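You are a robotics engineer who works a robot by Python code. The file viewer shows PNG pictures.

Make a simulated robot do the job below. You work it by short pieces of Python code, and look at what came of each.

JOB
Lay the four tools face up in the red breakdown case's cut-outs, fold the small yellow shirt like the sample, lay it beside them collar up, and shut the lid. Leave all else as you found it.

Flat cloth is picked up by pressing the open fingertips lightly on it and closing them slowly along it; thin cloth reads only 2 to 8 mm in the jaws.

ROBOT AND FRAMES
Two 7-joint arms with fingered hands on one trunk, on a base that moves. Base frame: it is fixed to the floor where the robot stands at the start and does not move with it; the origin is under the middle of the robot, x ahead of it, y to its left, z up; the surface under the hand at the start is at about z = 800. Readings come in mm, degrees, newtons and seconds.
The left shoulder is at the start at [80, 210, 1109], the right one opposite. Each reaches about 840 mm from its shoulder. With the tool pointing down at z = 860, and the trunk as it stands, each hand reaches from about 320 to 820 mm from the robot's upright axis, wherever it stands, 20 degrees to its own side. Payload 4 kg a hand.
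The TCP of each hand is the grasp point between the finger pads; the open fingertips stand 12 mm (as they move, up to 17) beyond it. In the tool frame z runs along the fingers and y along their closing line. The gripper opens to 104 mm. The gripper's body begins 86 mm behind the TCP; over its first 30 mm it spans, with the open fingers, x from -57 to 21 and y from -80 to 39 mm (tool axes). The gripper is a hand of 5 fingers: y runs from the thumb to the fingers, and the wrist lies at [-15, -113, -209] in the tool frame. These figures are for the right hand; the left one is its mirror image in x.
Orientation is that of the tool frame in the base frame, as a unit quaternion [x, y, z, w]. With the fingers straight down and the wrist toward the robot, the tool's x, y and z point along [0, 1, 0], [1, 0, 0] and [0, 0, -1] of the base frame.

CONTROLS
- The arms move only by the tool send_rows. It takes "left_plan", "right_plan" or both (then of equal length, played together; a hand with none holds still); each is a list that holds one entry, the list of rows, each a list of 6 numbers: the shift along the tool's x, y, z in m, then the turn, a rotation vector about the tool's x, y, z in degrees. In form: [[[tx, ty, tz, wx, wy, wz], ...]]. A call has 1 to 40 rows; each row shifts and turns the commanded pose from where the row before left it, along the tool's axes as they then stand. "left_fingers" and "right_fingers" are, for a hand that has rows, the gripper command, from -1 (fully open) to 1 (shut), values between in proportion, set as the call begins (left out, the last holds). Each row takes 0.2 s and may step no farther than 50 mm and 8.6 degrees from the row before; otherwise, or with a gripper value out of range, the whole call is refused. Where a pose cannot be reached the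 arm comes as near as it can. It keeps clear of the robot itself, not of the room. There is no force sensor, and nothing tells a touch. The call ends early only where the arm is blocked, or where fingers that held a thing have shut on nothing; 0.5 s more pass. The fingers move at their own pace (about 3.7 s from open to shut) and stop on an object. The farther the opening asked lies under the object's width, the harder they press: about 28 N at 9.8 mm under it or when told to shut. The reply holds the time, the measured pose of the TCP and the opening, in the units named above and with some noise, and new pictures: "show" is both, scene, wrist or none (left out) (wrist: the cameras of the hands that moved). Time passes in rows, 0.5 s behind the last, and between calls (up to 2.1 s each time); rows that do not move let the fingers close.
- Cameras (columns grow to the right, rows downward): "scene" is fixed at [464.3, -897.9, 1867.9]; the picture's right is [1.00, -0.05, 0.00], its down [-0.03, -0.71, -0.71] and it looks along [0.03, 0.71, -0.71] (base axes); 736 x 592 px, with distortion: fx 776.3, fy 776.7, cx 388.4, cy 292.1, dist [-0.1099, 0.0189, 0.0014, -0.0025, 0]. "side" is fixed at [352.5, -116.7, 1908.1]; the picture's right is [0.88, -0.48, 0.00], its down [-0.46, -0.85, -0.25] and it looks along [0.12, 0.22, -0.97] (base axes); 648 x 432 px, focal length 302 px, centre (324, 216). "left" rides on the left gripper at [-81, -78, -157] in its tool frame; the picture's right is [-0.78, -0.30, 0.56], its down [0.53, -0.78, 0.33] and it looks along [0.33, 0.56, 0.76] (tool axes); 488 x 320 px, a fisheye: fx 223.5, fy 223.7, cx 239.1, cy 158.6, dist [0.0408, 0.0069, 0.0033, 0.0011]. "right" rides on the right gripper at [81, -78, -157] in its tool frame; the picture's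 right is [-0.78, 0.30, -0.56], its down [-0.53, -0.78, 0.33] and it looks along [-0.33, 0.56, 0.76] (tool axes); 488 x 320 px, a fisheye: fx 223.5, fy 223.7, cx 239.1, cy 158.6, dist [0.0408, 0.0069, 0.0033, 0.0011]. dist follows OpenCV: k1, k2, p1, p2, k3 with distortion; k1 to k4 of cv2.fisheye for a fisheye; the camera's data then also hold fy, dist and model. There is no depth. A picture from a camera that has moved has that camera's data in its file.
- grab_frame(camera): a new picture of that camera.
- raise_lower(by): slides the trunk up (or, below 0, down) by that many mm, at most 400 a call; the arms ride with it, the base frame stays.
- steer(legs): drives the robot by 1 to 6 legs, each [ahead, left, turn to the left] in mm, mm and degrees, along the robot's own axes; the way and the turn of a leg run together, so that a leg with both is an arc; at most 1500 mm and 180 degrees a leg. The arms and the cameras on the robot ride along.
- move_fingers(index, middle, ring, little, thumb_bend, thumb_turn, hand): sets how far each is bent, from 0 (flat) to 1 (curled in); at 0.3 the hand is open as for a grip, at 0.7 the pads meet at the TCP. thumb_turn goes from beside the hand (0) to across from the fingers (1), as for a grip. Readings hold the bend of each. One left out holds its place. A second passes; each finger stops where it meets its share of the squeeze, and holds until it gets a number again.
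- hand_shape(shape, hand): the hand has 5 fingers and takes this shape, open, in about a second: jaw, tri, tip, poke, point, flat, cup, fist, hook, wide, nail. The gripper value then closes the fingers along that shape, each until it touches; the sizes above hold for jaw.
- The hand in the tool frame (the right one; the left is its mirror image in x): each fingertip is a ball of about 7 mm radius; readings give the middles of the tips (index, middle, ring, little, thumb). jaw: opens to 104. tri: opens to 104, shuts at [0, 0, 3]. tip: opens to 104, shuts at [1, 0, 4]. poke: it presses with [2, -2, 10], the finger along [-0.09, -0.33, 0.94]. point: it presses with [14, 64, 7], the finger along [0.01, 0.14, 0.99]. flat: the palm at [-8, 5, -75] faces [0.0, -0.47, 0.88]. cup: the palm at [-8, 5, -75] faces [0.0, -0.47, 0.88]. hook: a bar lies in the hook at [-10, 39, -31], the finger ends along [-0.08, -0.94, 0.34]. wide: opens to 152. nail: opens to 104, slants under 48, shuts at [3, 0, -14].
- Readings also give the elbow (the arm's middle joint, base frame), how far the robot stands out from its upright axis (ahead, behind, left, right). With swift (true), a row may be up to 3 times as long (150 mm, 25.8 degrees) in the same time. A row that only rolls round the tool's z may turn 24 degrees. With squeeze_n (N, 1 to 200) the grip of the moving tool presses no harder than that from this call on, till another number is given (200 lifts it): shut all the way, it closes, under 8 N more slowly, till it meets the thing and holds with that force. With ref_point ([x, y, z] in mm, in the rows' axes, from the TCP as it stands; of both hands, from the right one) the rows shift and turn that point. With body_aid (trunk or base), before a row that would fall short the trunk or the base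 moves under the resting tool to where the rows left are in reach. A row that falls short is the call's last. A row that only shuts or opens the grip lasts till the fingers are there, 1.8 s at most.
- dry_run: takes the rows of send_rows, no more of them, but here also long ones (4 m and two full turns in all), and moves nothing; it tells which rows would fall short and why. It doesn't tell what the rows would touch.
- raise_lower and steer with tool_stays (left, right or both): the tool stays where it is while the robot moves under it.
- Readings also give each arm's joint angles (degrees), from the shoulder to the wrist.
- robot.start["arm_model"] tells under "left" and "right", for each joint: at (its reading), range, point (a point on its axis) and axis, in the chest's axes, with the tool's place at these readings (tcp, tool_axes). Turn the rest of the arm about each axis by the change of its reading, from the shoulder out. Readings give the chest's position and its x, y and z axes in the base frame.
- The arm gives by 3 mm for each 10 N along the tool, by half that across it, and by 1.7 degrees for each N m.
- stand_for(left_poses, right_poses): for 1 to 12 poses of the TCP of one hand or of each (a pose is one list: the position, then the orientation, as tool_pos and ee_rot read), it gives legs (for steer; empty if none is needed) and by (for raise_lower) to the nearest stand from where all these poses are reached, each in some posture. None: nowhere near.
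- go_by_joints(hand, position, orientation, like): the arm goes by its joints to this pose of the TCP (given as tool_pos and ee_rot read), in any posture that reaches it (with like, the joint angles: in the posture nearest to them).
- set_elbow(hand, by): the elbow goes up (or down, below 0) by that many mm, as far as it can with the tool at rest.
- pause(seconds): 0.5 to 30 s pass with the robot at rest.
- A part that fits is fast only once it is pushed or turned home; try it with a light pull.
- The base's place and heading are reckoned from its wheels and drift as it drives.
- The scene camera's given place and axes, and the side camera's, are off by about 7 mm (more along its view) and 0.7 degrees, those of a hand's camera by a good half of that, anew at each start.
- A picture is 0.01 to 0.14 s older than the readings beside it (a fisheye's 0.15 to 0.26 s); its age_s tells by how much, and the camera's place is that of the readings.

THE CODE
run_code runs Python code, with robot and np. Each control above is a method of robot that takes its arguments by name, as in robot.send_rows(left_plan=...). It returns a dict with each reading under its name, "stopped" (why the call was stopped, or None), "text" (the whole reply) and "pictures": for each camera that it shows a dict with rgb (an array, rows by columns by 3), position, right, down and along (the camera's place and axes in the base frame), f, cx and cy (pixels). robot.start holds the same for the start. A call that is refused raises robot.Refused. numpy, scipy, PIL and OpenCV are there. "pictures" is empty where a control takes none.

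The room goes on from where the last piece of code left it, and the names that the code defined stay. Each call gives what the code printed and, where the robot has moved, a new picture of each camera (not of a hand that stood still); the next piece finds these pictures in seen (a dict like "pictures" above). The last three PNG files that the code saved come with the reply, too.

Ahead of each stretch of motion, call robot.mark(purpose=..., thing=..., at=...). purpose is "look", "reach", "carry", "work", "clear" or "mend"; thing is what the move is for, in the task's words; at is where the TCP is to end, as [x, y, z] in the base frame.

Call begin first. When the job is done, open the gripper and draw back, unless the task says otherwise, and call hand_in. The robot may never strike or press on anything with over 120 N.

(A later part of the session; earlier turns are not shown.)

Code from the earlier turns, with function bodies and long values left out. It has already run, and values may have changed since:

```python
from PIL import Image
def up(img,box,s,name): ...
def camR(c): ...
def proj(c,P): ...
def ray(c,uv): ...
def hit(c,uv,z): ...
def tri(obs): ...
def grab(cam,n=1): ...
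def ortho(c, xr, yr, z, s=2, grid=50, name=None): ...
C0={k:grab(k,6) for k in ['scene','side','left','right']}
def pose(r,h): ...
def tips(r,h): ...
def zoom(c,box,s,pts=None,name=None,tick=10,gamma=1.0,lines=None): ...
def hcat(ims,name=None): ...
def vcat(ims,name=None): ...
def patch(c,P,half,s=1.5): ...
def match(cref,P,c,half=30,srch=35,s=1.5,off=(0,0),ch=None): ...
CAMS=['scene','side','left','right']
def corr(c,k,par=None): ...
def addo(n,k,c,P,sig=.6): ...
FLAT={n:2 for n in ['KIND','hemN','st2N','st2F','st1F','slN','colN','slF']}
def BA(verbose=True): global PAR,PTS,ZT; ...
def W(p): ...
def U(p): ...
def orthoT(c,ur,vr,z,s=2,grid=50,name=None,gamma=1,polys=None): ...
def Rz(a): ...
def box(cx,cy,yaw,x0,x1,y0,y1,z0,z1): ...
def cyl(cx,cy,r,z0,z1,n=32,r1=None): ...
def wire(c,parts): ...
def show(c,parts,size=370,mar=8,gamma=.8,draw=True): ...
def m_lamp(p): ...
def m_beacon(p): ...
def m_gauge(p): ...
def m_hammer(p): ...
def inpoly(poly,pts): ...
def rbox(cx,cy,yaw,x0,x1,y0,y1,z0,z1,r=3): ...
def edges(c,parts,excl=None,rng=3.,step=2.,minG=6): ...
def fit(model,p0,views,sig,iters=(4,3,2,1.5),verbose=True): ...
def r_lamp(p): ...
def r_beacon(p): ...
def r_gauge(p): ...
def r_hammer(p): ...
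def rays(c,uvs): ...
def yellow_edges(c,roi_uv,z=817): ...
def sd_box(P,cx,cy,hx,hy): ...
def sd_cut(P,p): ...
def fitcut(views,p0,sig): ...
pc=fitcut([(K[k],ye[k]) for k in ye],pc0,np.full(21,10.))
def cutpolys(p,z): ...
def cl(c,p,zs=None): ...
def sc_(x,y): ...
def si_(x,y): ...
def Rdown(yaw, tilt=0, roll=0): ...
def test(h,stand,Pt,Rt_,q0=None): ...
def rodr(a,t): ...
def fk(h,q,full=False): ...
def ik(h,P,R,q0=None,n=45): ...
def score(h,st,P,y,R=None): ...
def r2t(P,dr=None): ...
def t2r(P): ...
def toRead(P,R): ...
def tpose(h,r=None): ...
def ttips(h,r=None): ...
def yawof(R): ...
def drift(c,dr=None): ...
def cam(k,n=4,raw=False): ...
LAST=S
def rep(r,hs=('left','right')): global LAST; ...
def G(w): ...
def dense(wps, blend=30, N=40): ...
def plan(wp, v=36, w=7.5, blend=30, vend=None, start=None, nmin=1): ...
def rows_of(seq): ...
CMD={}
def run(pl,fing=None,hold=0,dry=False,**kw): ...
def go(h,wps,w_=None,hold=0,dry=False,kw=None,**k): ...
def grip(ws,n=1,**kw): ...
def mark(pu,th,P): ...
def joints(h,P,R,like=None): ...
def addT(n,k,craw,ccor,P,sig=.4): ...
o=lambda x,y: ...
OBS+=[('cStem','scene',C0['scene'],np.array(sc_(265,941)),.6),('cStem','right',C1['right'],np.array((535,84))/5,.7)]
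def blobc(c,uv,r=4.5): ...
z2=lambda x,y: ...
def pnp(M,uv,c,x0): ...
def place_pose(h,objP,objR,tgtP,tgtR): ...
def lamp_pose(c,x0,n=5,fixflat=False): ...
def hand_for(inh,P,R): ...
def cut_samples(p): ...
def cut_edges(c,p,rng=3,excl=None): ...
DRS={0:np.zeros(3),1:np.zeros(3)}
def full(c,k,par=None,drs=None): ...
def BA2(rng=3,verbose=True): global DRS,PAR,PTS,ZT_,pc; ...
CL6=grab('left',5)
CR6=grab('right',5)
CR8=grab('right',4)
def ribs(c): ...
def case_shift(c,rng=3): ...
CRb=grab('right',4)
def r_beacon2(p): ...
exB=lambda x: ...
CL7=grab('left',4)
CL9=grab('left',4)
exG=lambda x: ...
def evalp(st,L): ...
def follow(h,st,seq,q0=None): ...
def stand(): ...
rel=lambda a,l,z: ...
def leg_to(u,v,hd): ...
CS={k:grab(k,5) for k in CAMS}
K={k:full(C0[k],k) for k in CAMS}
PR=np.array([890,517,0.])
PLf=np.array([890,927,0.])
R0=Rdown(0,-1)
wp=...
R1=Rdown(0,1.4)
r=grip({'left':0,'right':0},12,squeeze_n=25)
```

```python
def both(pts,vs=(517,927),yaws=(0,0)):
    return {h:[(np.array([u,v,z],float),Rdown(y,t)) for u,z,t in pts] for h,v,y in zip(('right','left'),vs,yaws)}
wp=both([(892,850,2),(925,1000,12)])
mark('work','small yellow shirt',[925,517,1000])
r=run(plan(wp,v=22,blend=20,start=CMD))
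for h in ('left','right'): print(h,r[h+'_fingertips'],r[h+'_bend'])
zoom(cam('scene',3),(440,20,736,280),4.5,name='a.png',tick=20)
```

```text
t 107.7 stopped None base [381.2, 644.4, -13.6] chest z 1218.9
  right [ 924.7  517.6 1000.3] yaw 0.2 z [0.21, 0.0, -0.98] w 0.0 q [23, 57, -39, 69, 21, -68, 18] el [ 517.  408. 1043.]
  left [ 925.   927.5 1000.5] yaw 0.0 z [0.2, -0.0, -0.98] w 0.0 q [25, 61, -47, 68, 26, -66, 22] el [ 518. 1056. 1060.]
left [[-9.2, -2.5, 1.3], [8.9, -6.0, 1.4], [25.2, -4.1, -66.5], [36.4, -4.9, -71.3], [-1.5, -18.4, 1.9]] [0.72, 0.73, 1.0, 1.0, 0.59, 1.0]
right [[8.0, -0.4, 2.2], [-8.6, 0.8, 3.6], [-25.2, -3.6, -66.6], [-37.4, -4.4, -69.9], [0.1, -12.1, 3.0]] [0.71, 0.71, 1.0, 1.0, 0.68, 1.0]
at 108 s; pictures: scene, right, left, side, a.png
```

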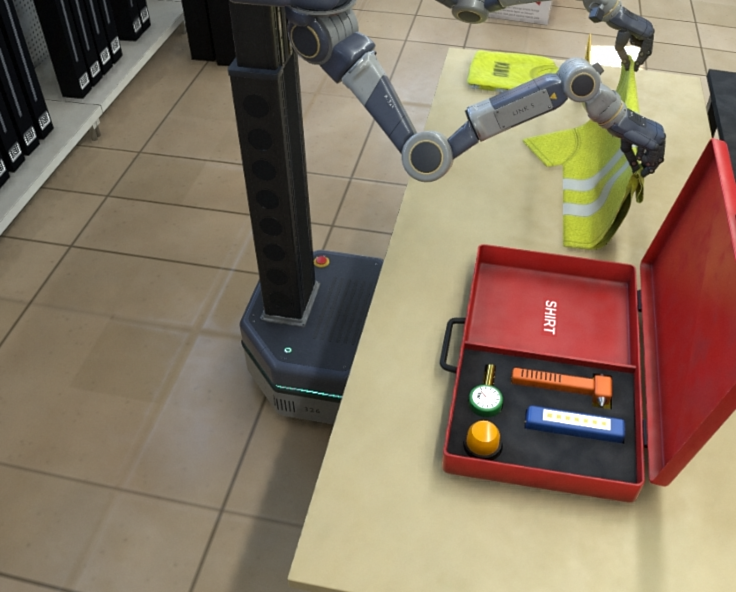

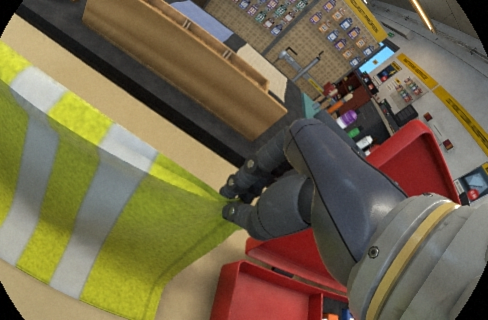

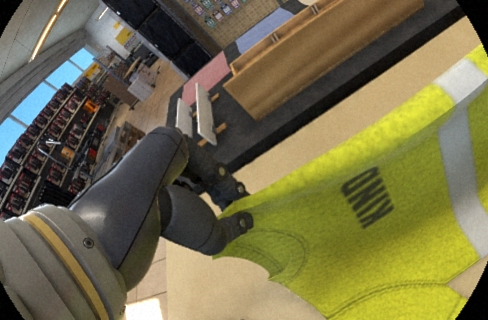

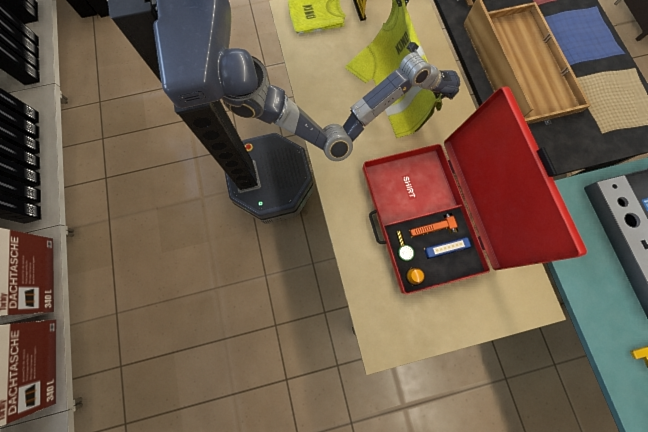

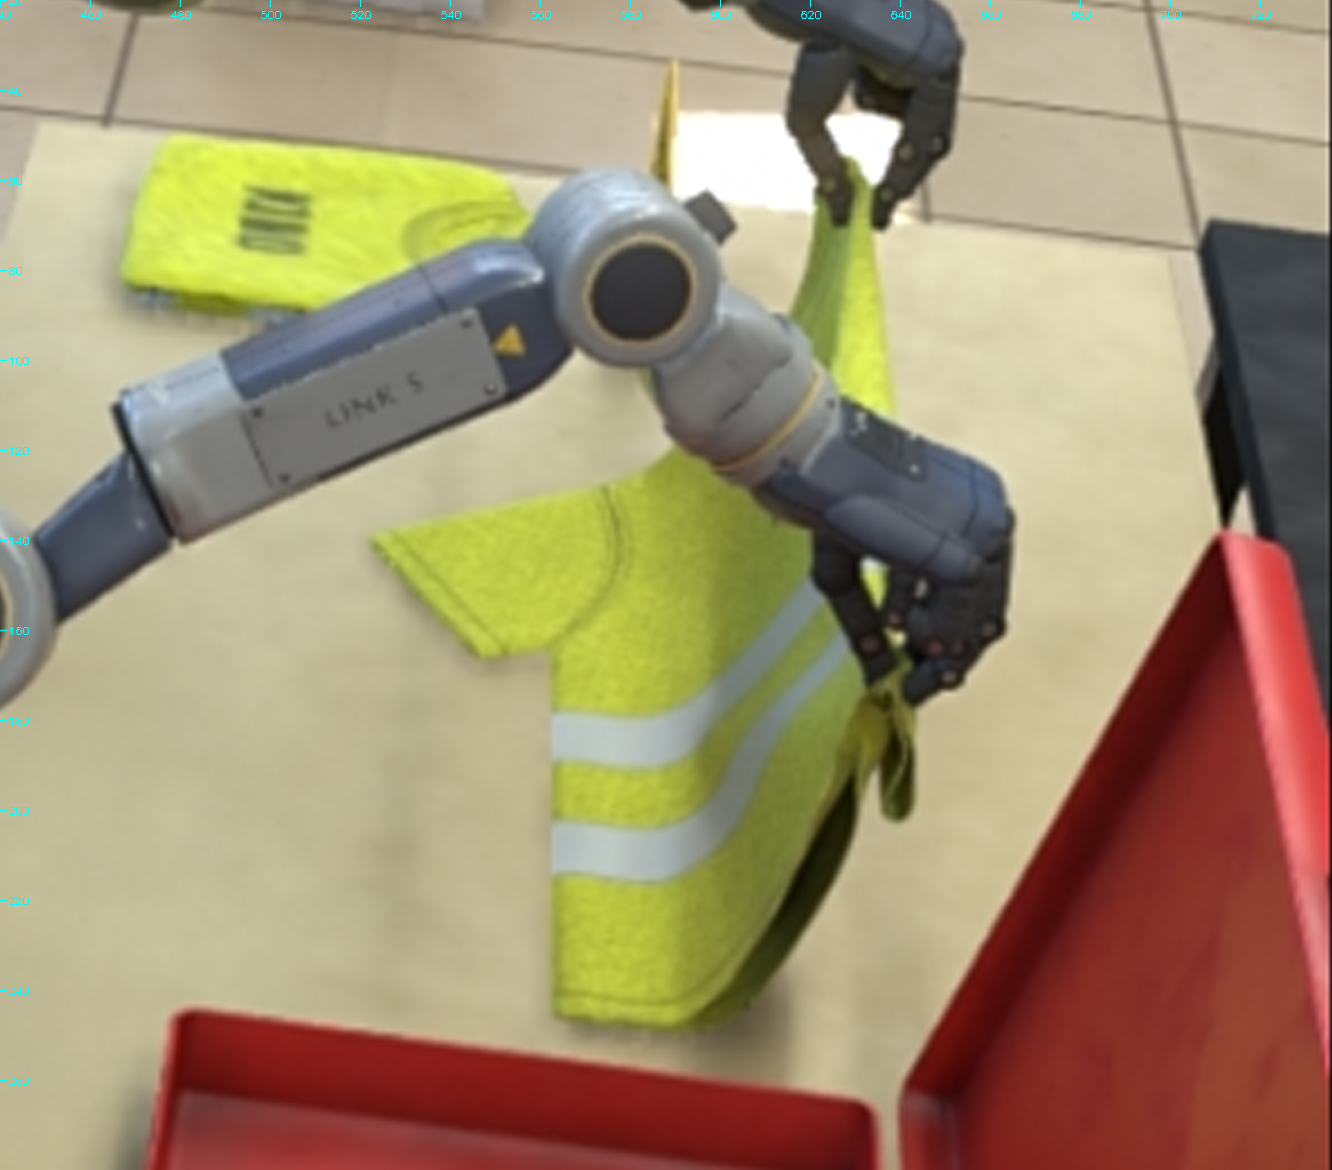

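```python
wp=both([(960,1110,20),(995,1178,25)])
r=run(plan(wp,start=CMD),dry=True)
mark('work','small yellow shirt',[995,517,1178])
r=run(plan(wp,v=20,blend=30,start=CMD,vend=.15),hold=2)
for h in ('left','right'): print(h,r[h+'_fingertips'],r[h+'_bend'])
hcat([zoom(cam('scene',3),(540,0,736,280),3.6,tick=20),zoom(cam('side',3),(370,0,520,170),5,tick=20)],'a.png')
```

```text
8 rows: every row is in reach
left fingertips at the last pose, as now bent (base frame): [[1186.0, 642.0, 1175.0], [1188.0, 660.0, 1174.0], [1165.0, 683.0, 1236.0], [1165.0, 695.0, 1240.0], [1174.0, 653.0, 1169.0]]
right fingertips at the last pose, as now bent (base frame): [[1092.0, 260.0, 1176.0], [1089.0, 243.0, 1175.0], [1052.0, 235.0, 1236.0], [1046.0, 224.0, 1239.0], [1079.0, 254.0, 1170.0]]
t 112.0 stopped None base [381.2, 644.3, -13.6] chest z 1218.3
  right [ 994.6  517.2 1178.1] yaw 0.0 z [0.42, 0.01, -0.91] w 0.0 q [17, 78, -33, 56, 24, -64, 15] el [ 573.  420. 1140.]
  left [ 995.4  928.  1177.6] yaw -0.1 z [0.42, -0.0, -0.91] w 0.0 q [18, 81, -40, 54, 29, -62, 18] el [ 569. 1039. 1156.]
left [[-9.2, -2.5, 1.3], [9.2, -4.4, 1.8], [25.2, -4.1, -66.5], [36.4, -4.9, -71.3], [-1.5, -18.4, 1.9]] [0.72, 0.73, 1.0, 1.0, 0.59, 1.0]
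right [[8.0, -0.4, 2.2], [-8.6, 0.8, 3.6], [-25.2, -3.6, -66.6], [-37.4, -4.4, -69.9], [0.1, -12.1, 3.0]] [0.71, 0.71, 1.0, 1.0, 0.68, 1.0]
at 112 s; pictures: scene, right, left, side, a.png
```

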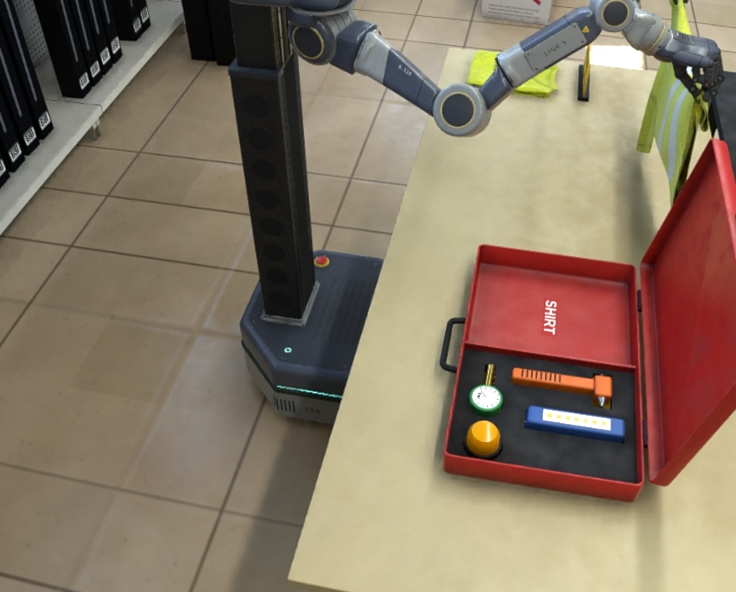

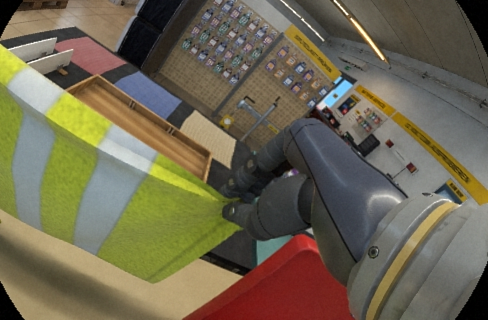

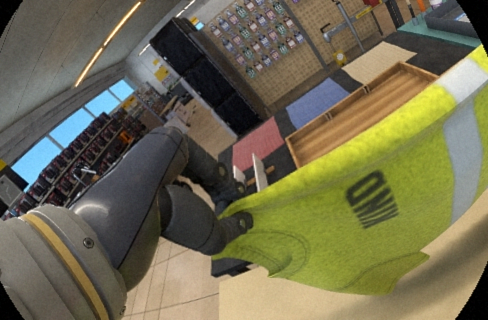

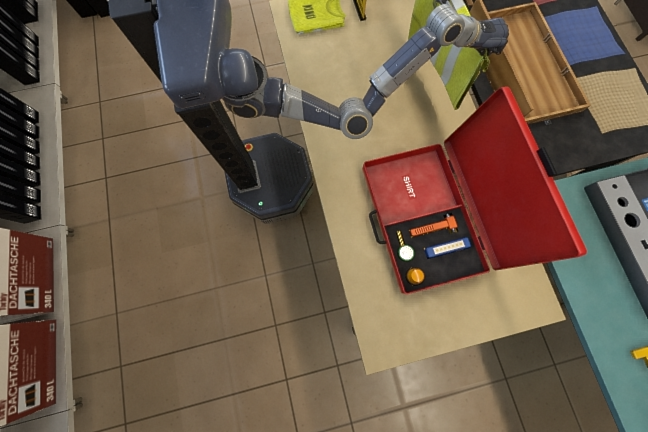

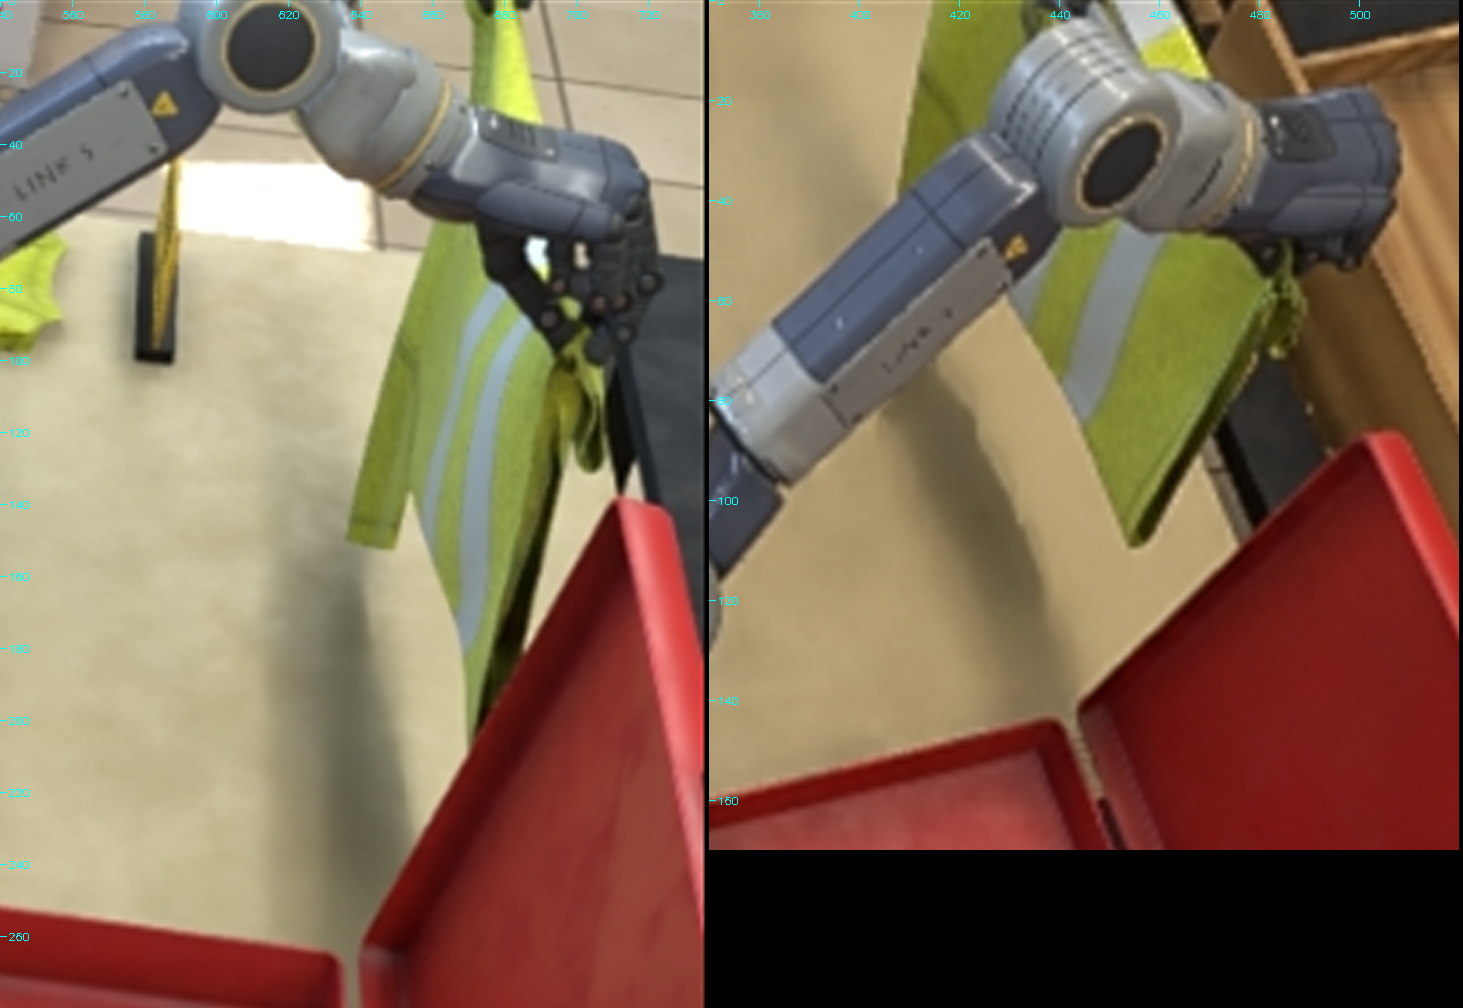

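```python
cs=cam('scene',3); cL=cam('left',3); cR=cam('right',3); cd=cam('side',3)
hcat([zoom(cL,(230,190,488,320),3.4,tick=20),zoom(cR,(0,170,240,320),2.5,tick=20)],'a.png')
print('hem corner',[U(x) if i==0 else x for i,x in enumerate(tri([(cd,(370+(1136-709)/5,546/5)),(cR,(153,282))]))])
print('sleeve tip',[U(x) if i==0 else x for i,x in enumerate(tri([(cs,(540+346/3.6,540/3.6)),(cL,(391,295))]))])
print('sleeve corner',[U(x) if i==0 else x for i,x in enumerate(tri([(cs,(540+394/3.6,548/3.6)),(cL,(430,258))]))])
wp=both([(965,1152,24),(880,1095,20),(780,1010,14),(690,920,7),(598,826,2)])
pl_=plan(wp,v=22,blend=30,start=CMD,vend=.15); r=run(pl_,dry=True)
```

```text
hem corner [array([1004. ,  490.7,  916.4]), array([1.9, 1.9])]
sleeve tip [array([963.2, 859.2, 813.4]), array([2.1, 2.1])]
sleeve corner [array([976.9, 771.6, 869.2]), array([3.6, 3.6])]
28 rows: every row is in reach
left fingertips at the last pose, as now bent (base frame): [[800.0, 739.0, 825.0], [802.0, 757.0, 824.0], [804.0, 773.0, 892.0], [806.0, 785.0, 897.0], [786.0, 751.0, 824.0]]
right fingertips at the last pose, as now bent (base frame): [[706.0, 357.0, 823.0], [703.0, 339.0, 822.0], [691.0, 325.0, 892.0], [687.0, 314.0, 896.0], [692.0, 351.0, 823.0]]
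at 113 s; pictures: scene, side, a.png
```

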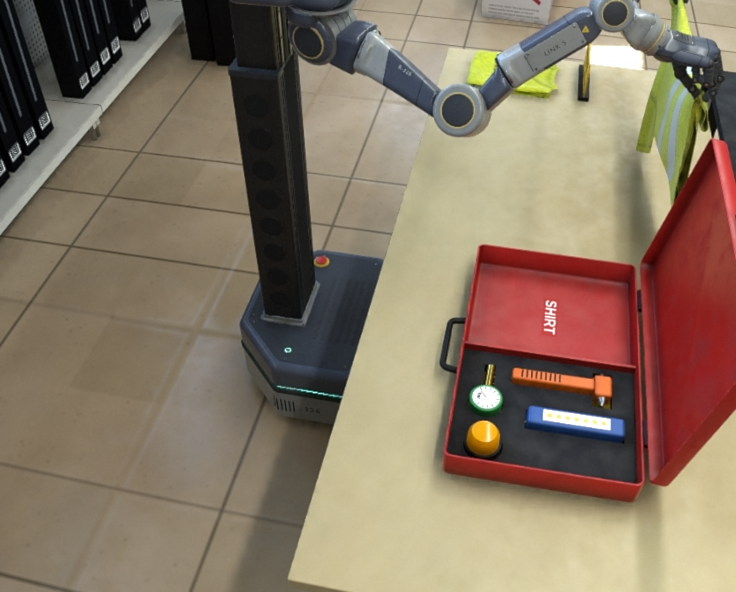

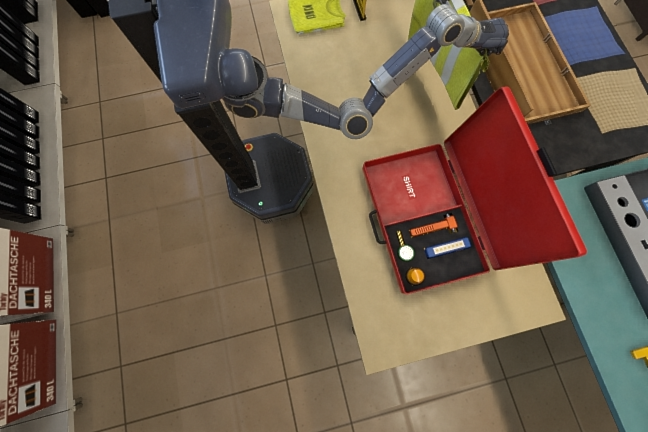

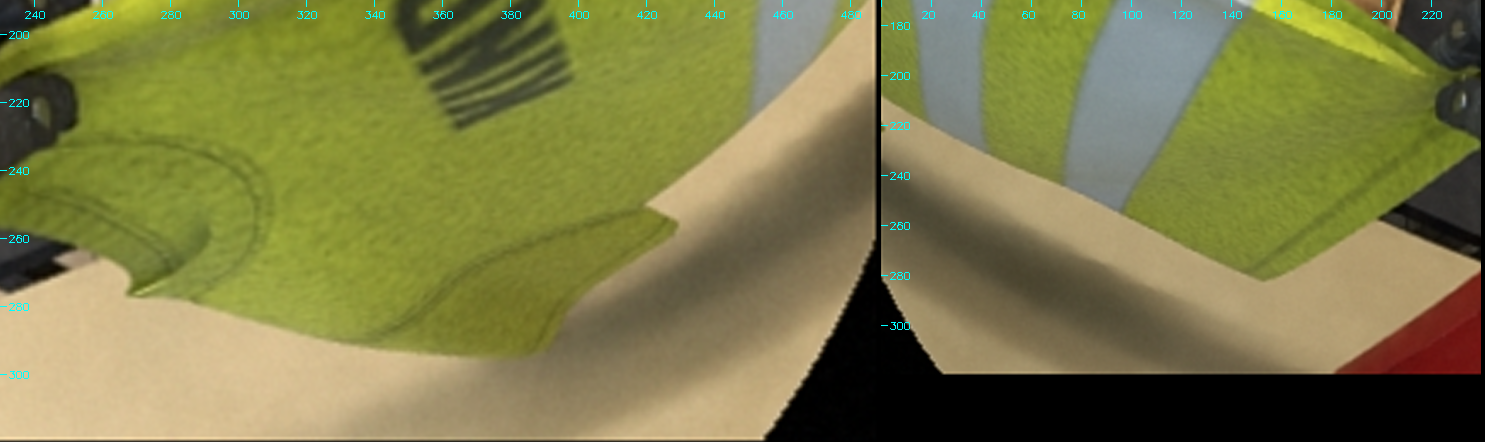

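```python
wp=both([(978,1160,24),(905,1132,21),(850,1080,18),(790,1030,15)])
mark('work','small yellow shirt',[790,517,1030])
r=run(plan(wp,v=20,blend=20,start=CMD,vend=.4))
hcat([zoom(cam('scene',3),(500,20,736,280),3.8,tick=20),zoom(cam('side',3),(350,0,480,170),5,tick=20)],'a.png')
```

```text
t 115.9 stopped None base [381.2, 644.3, -13.6] chest z 1218.6
  right [ 788.5  516.6 1030. ] yaw 0.0 z [0.26, -0.0, -0.97] w 0.0 q [36, 42, -43, 107, 17, -85, 20] el [445. 391. 987.]
  left [ 789.5  927.6 1030.2] yaw 0.0 z [0.26, -0.0, -0.97] w 0.0 q [40, 48, -52, 106, 21, -83, 27] el [ 445. 1084. 1007.]
at 116 s; pictures: scene, right, left, side, a.png
```

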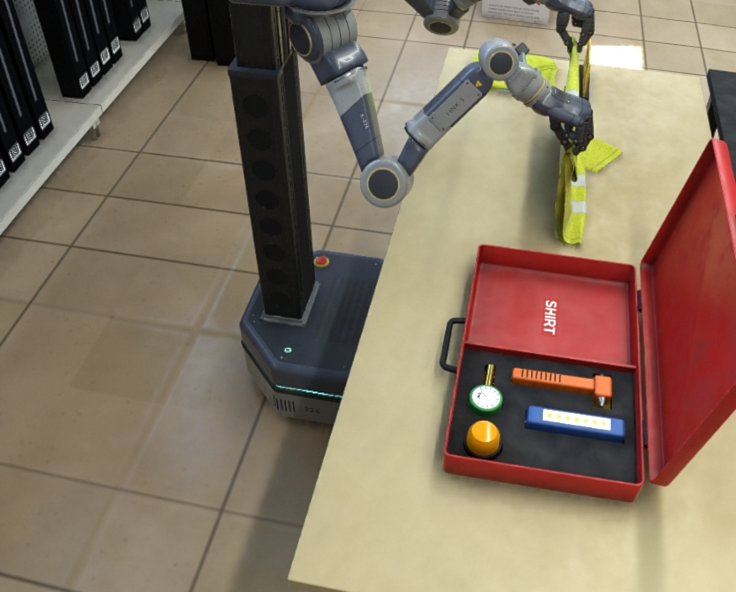

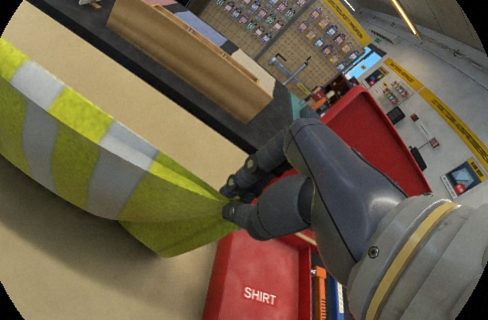

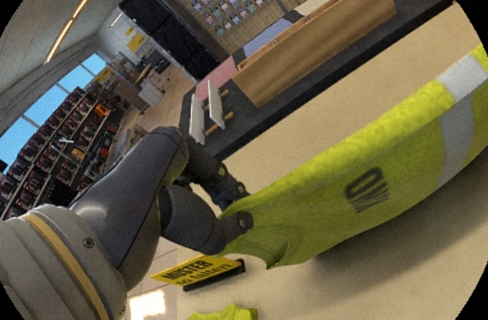

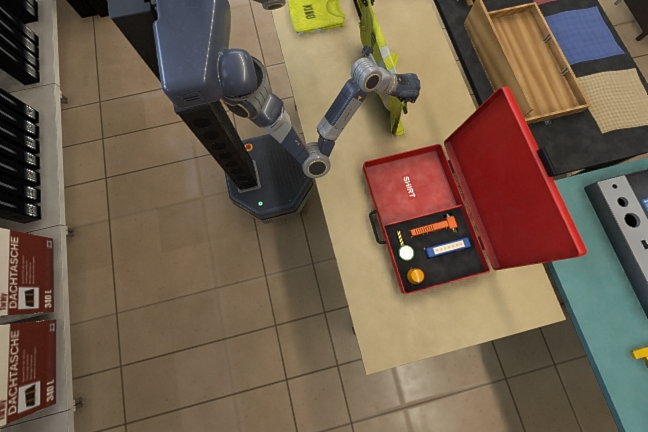

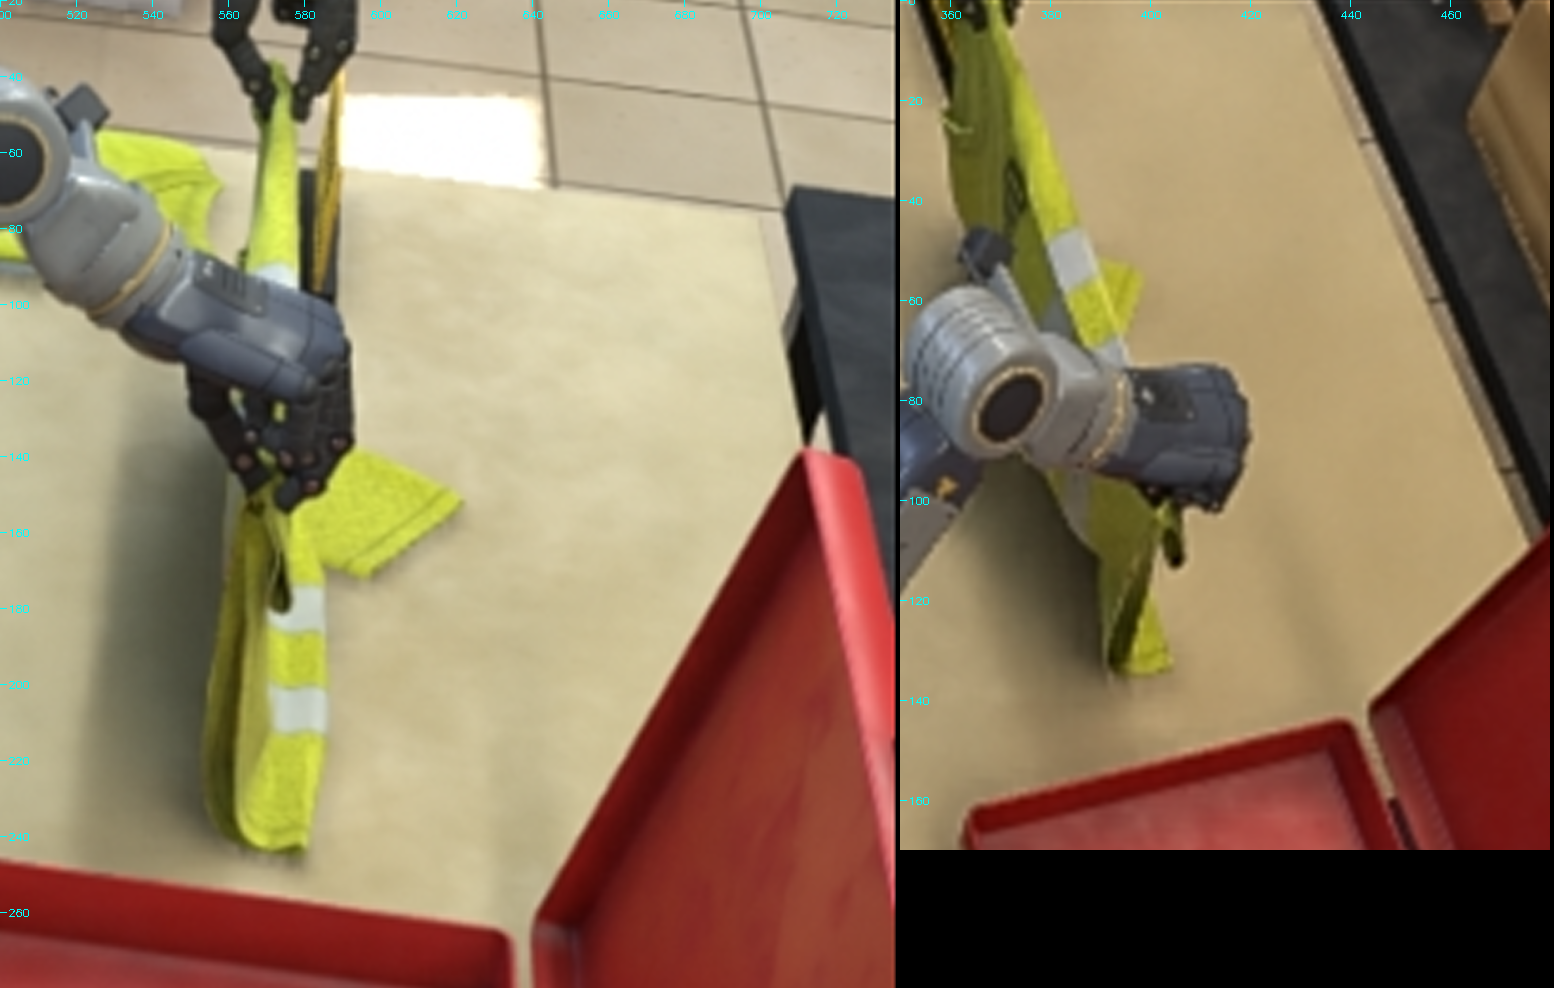

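```python
for ue,te in ((562,0),(562,12),(562,22)):
    wp=both([(680,925,(15+te)/2),(ue+30,842,te),(ue,821,te)])
    print(ue,te); r=run(plan(wp,v=22,blend=30,start=CMD,vend=.15),dry=True)
    print(follow('right',stand(),wp['right'],np.array(LAST['right_joint angles'])))
print(U(hit(cam('scene',2),(500+305/3.8,20+850/3.8),802)),U(hit(cam('scene',2),(500+464/3.8,20+500/3.8),802)))
```

```text
562 0
18 rows: every row is in reach
left fingertips at the last pose, as now bent (base frame): [[764.0, 748.0, 820.0], [766.0, 766.0, 819.0], [771.0, 782.0, 887.0], [773.0, 793.0, 892.0], [751.0, 760.0, 820.0]]
right fingertips at the last pose, as now bent (base frame): [[671.0, 366.0, 818.0], [667.0, 348.0, 817.0], [659.0, 333.0, 887.0], [655.0, 322.0, 891.0], [657.0, 360.0, 818.0]]
([27, 23, 22], array([ 49.5, -27.9, -30.4, 124.4,   1.5, -65.9, -26. ]))
562 12
18 rows: every row is in reach
left fingertips at the last pose, as now bent (base frame): [[765.0, 748.0, 819.0], [766.0, 766.0, 819.0], [758.0, 785.0, 885.0], [759.0, 797.0, 890.0], [752.0, 759.0, 816.0]]
right fingertips at the last pose, as now bent (base frame): [[671.0, 365.0, 818.0], [668.0, 348.0, 817.0], [645.0, 337.0, 885.0], [641.0, 325.0, 888.0], [658.0, 360.0, 816.0]]
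([25, 22, 22], array([ 39.6, -37. , -16.9, 124.3,  16.6, -45.7, -36.6]))
562 22
18 rows: every row is in reach
left fingertips at the last pose, as now bent (base frame): [[765.0, 748.0, 819.0], [767.0, 766.0, 818.0], [747.0, 788.0, 881.0], [747.0, 800.0, 885.0], [752.0, 759.0, 813.0]]
right fingertips at the last pose, as now bent (base frame): [[671.0, 365.0, 818.0], [668.0, 348.0, 818.0], [634.0, 339.0, 881.0], [629.0, 328.0, 884.0], [658.0, 359.0, 814.0]]
([23, 24, 23], array([ 29.2, -42.1,  -7.7, 121. ,  36.5, -28.8, -49.9]))
[839.6 499.7 802. ] [934.  862.2 802. ]
at 117 s; pictures: scene, side
```

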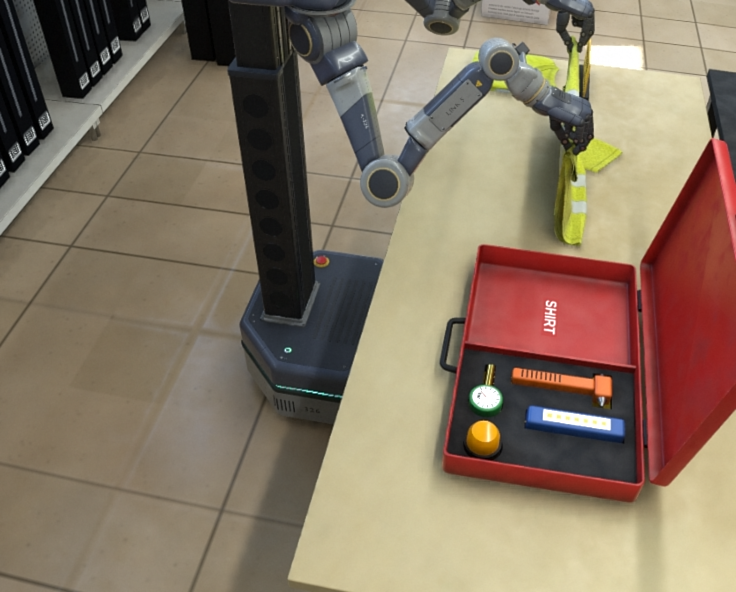

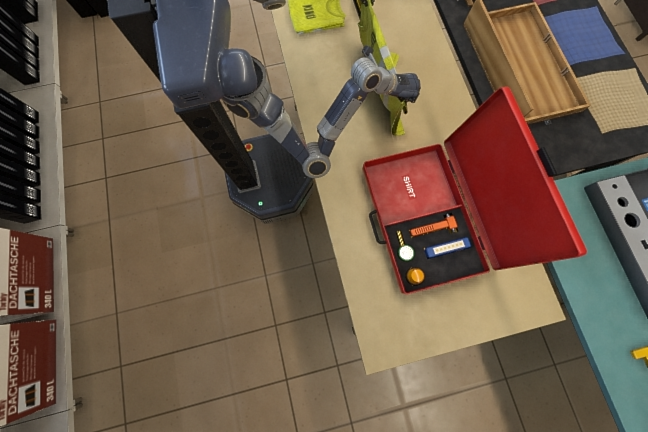

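```python
wp=both([(680,925,16),(595,845,18),(560,823,18)])
mark('work','small yellow shirt',[560,517,823])
r=run(plan(wp,v=20,blend=30,start=CMD,vend=.15))
cs=cam('scene',4)
zoom(cs,(400,60,660,270),5,tick=20,name='a.png')
hcat([orthoT(cam(k,3),(480,980),(430,1030),806,1.2,50) for k in ('left','right')],'b.png')
```

```text
t 123.0 stopped None base [381.2, 644.3, -13.6] chest z 1219.2
  right [559.4 516.6 823.5] yaw -0.3 z [0.31, 0.01, -0.95] w 0.0 q [19, -41, -4, 124, 21, -31, -29] el [  97.  579. 1005.]
  left [559.7 928.  823.6] yaw -0.1 z [0.3, -0.0, -0.95] w 0.0 q [20, -40, -6, 123, 20, -32, -30] el [  99.  863. 1002.]
at 123 s; pictures: scene, right, left, side, a.png, b.png
```

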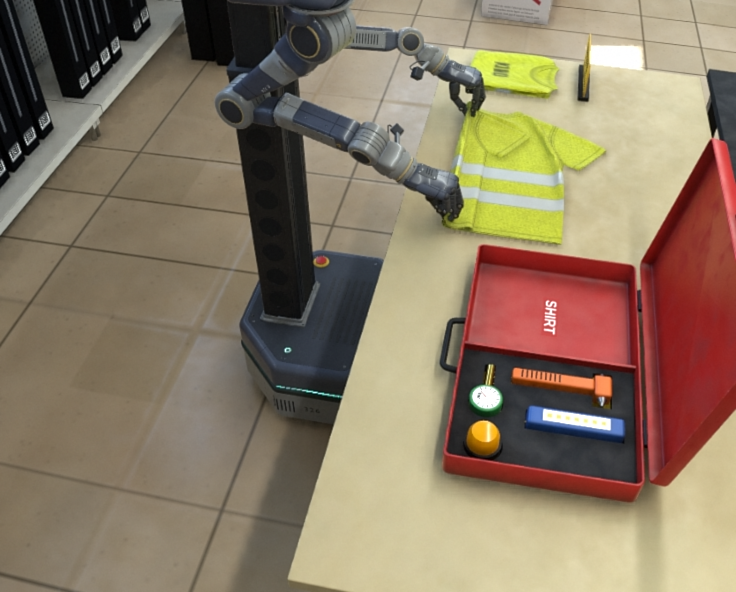

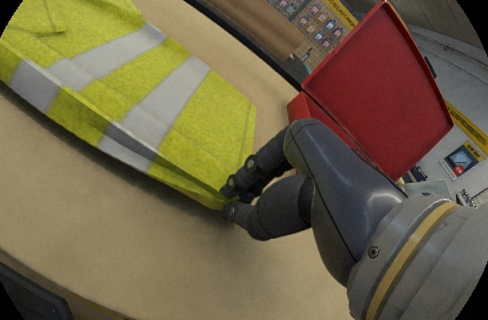

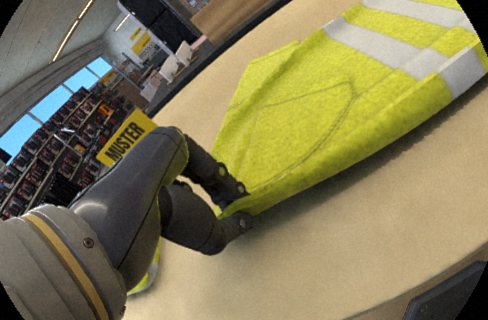

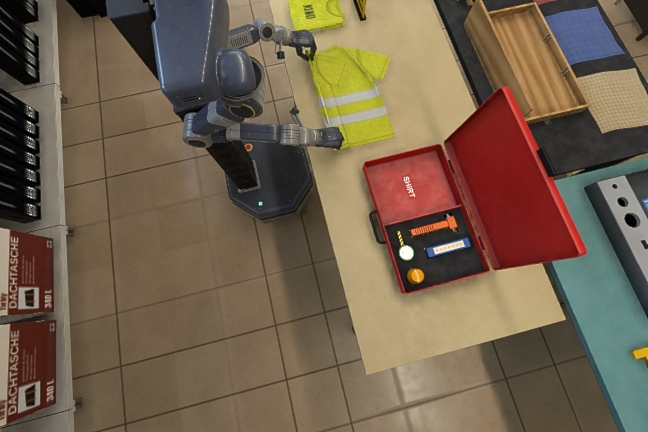

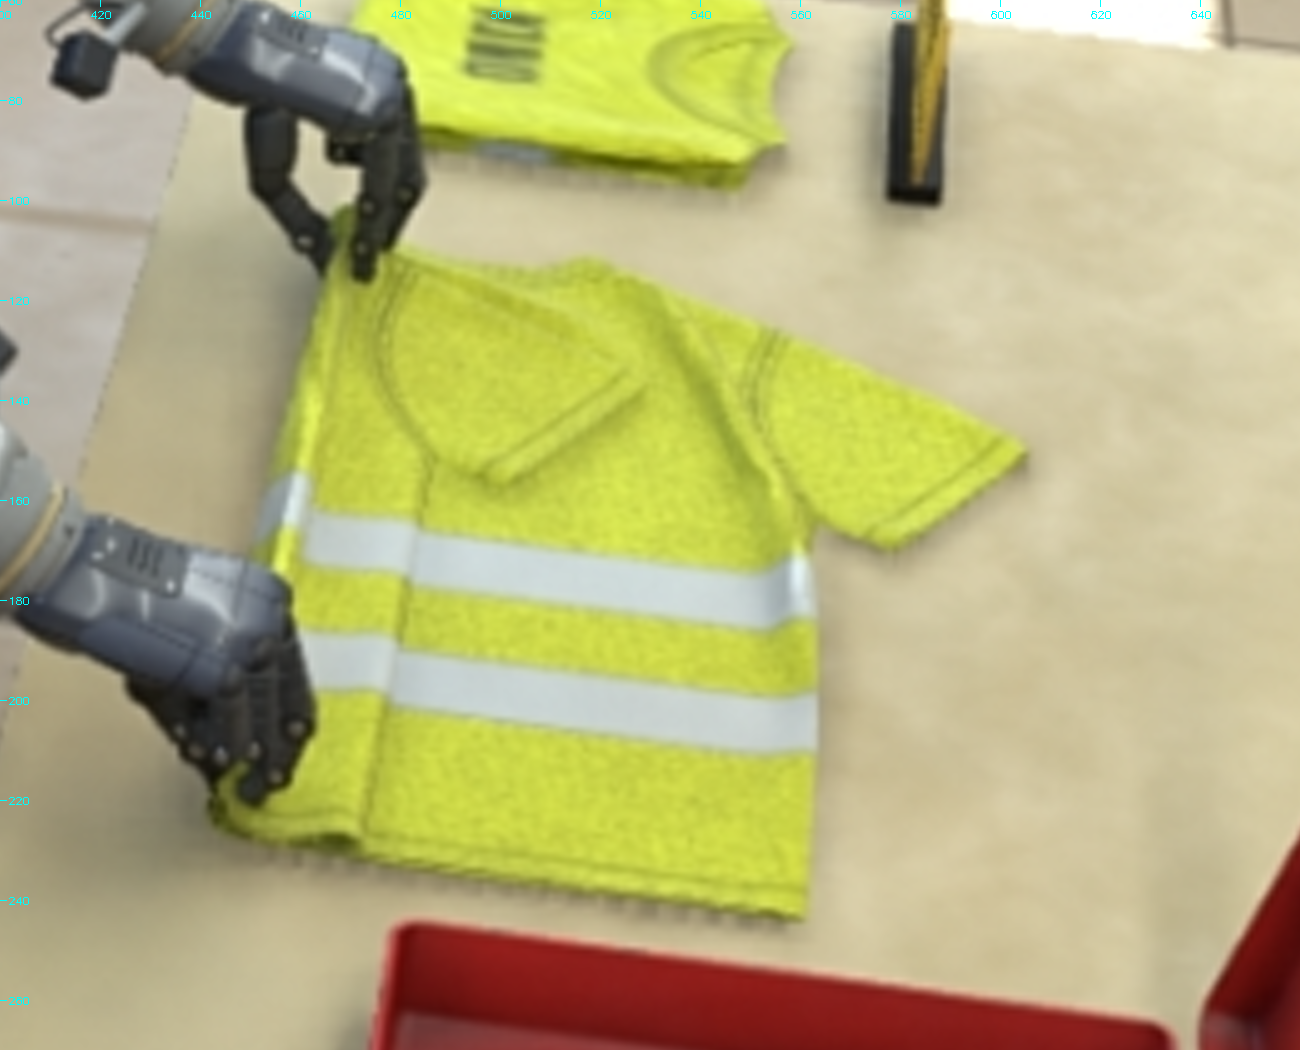

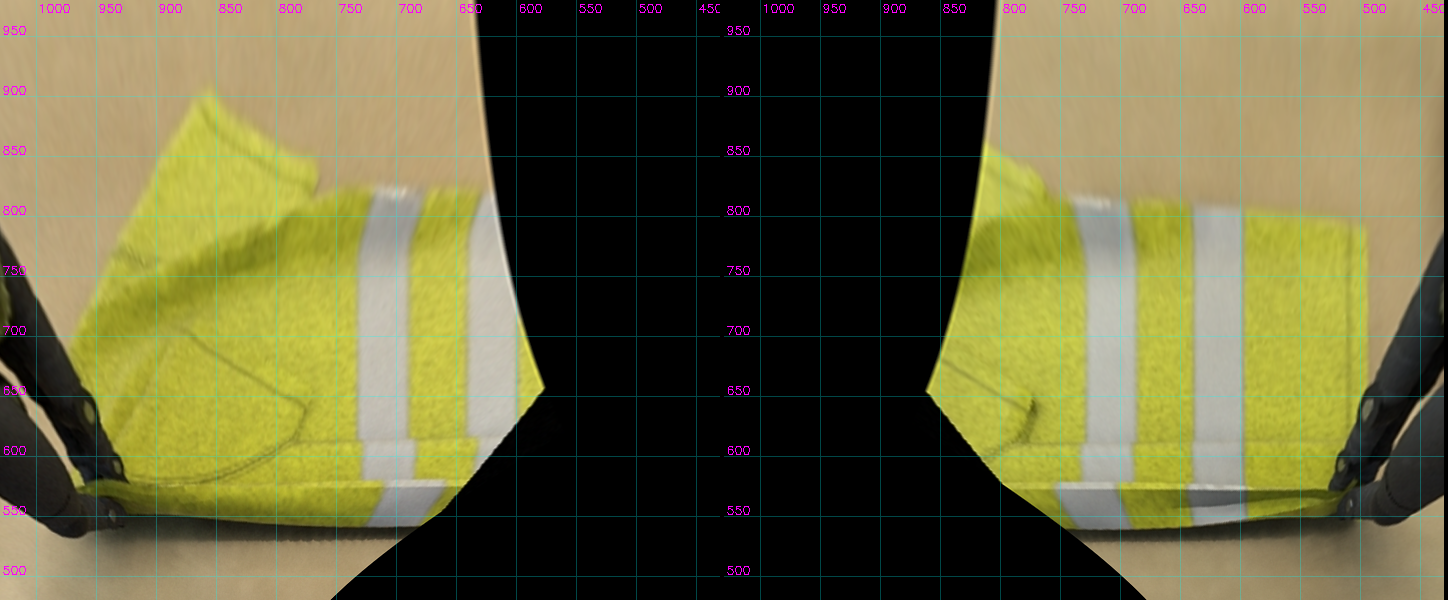

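```python
wp=both([(548,825,18),(528,829,18)])
mark('clear','small yellow shirt',[528,517,829])
r=run(plan(wp,v=6,blend=5,start=CMD,vend=1),{'left':G(40),'right':G(40)})
cs=cam('scene',4); im1=zoom(cs,(420,80,620,260),3.6,tick=20)
Image.fromarray(im1).save('a.png')
```

```text
t 124.9 stopped None base [381.2, 644.3, -13.6] chest z 1219.2
  right [526.8 516.2 829.5] yaw -0.3 z [0.31, 0.01, -0.95] w 40.8 q [14, -49, 0, 127, 26, -26, -31] el [  66.  570. 1037.]
  left [527.  928.1 830. ] yaw -0.0 z [0.3, -0.0, -0.95] w 41.8 q [16, -48, -2, 127, 25, -28, -32] el [  67.  869. 1033.]
at 125 s; pictures: scene, right, left, side, a.png
```

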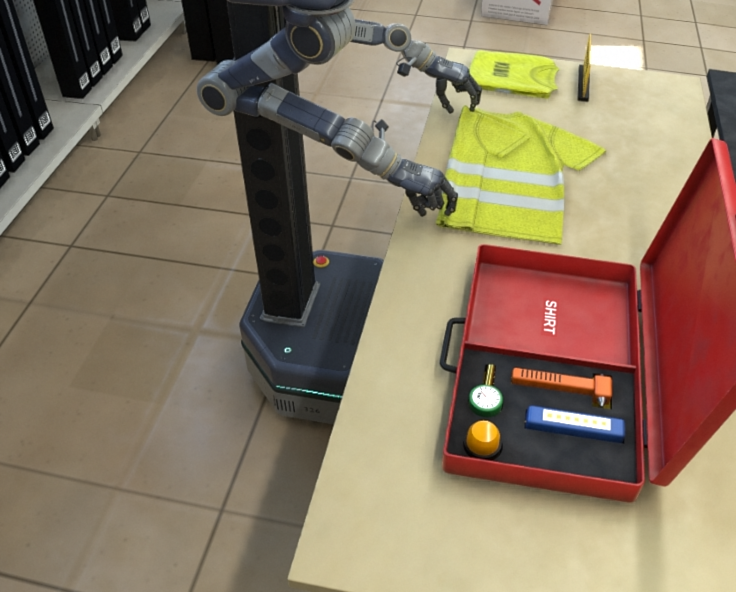

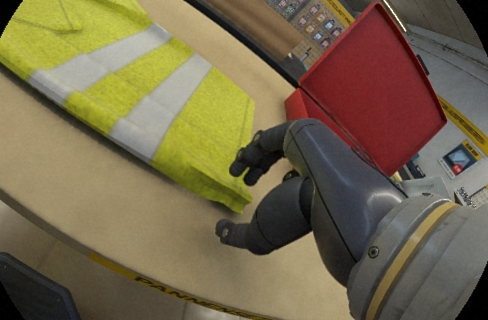

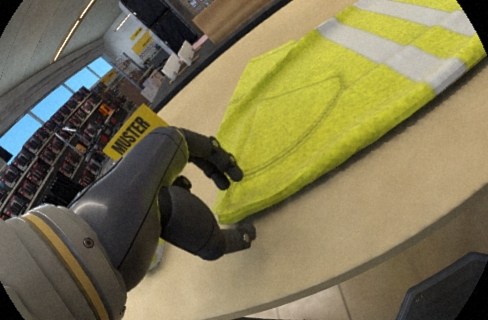

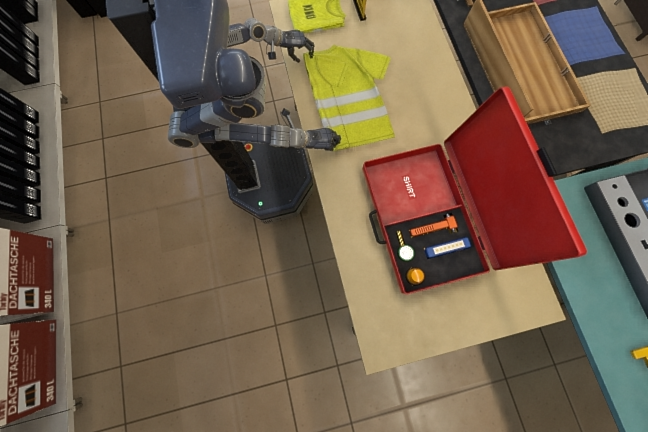

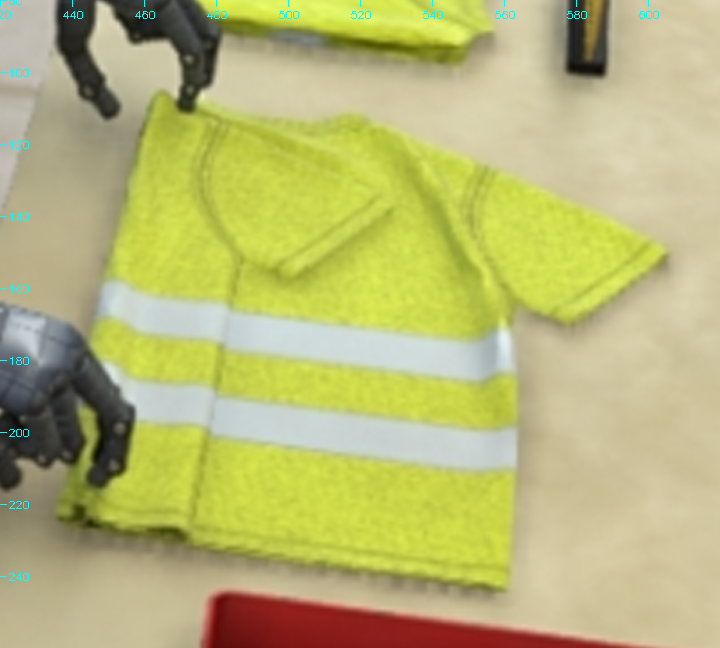

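```python
cs=cam('scene',6); cd=cam('side',6)
vcat([orthoT(k,(500,930),(450,1020),804,1.9,50) for k in (cs,)],'a.png')
vcat([orthoT(k,(500,930),(450,1020),804,1.9,50) for k in (cd,)],'b.png')
```

```text
at 125 s; pictures: a.png, b.png
```

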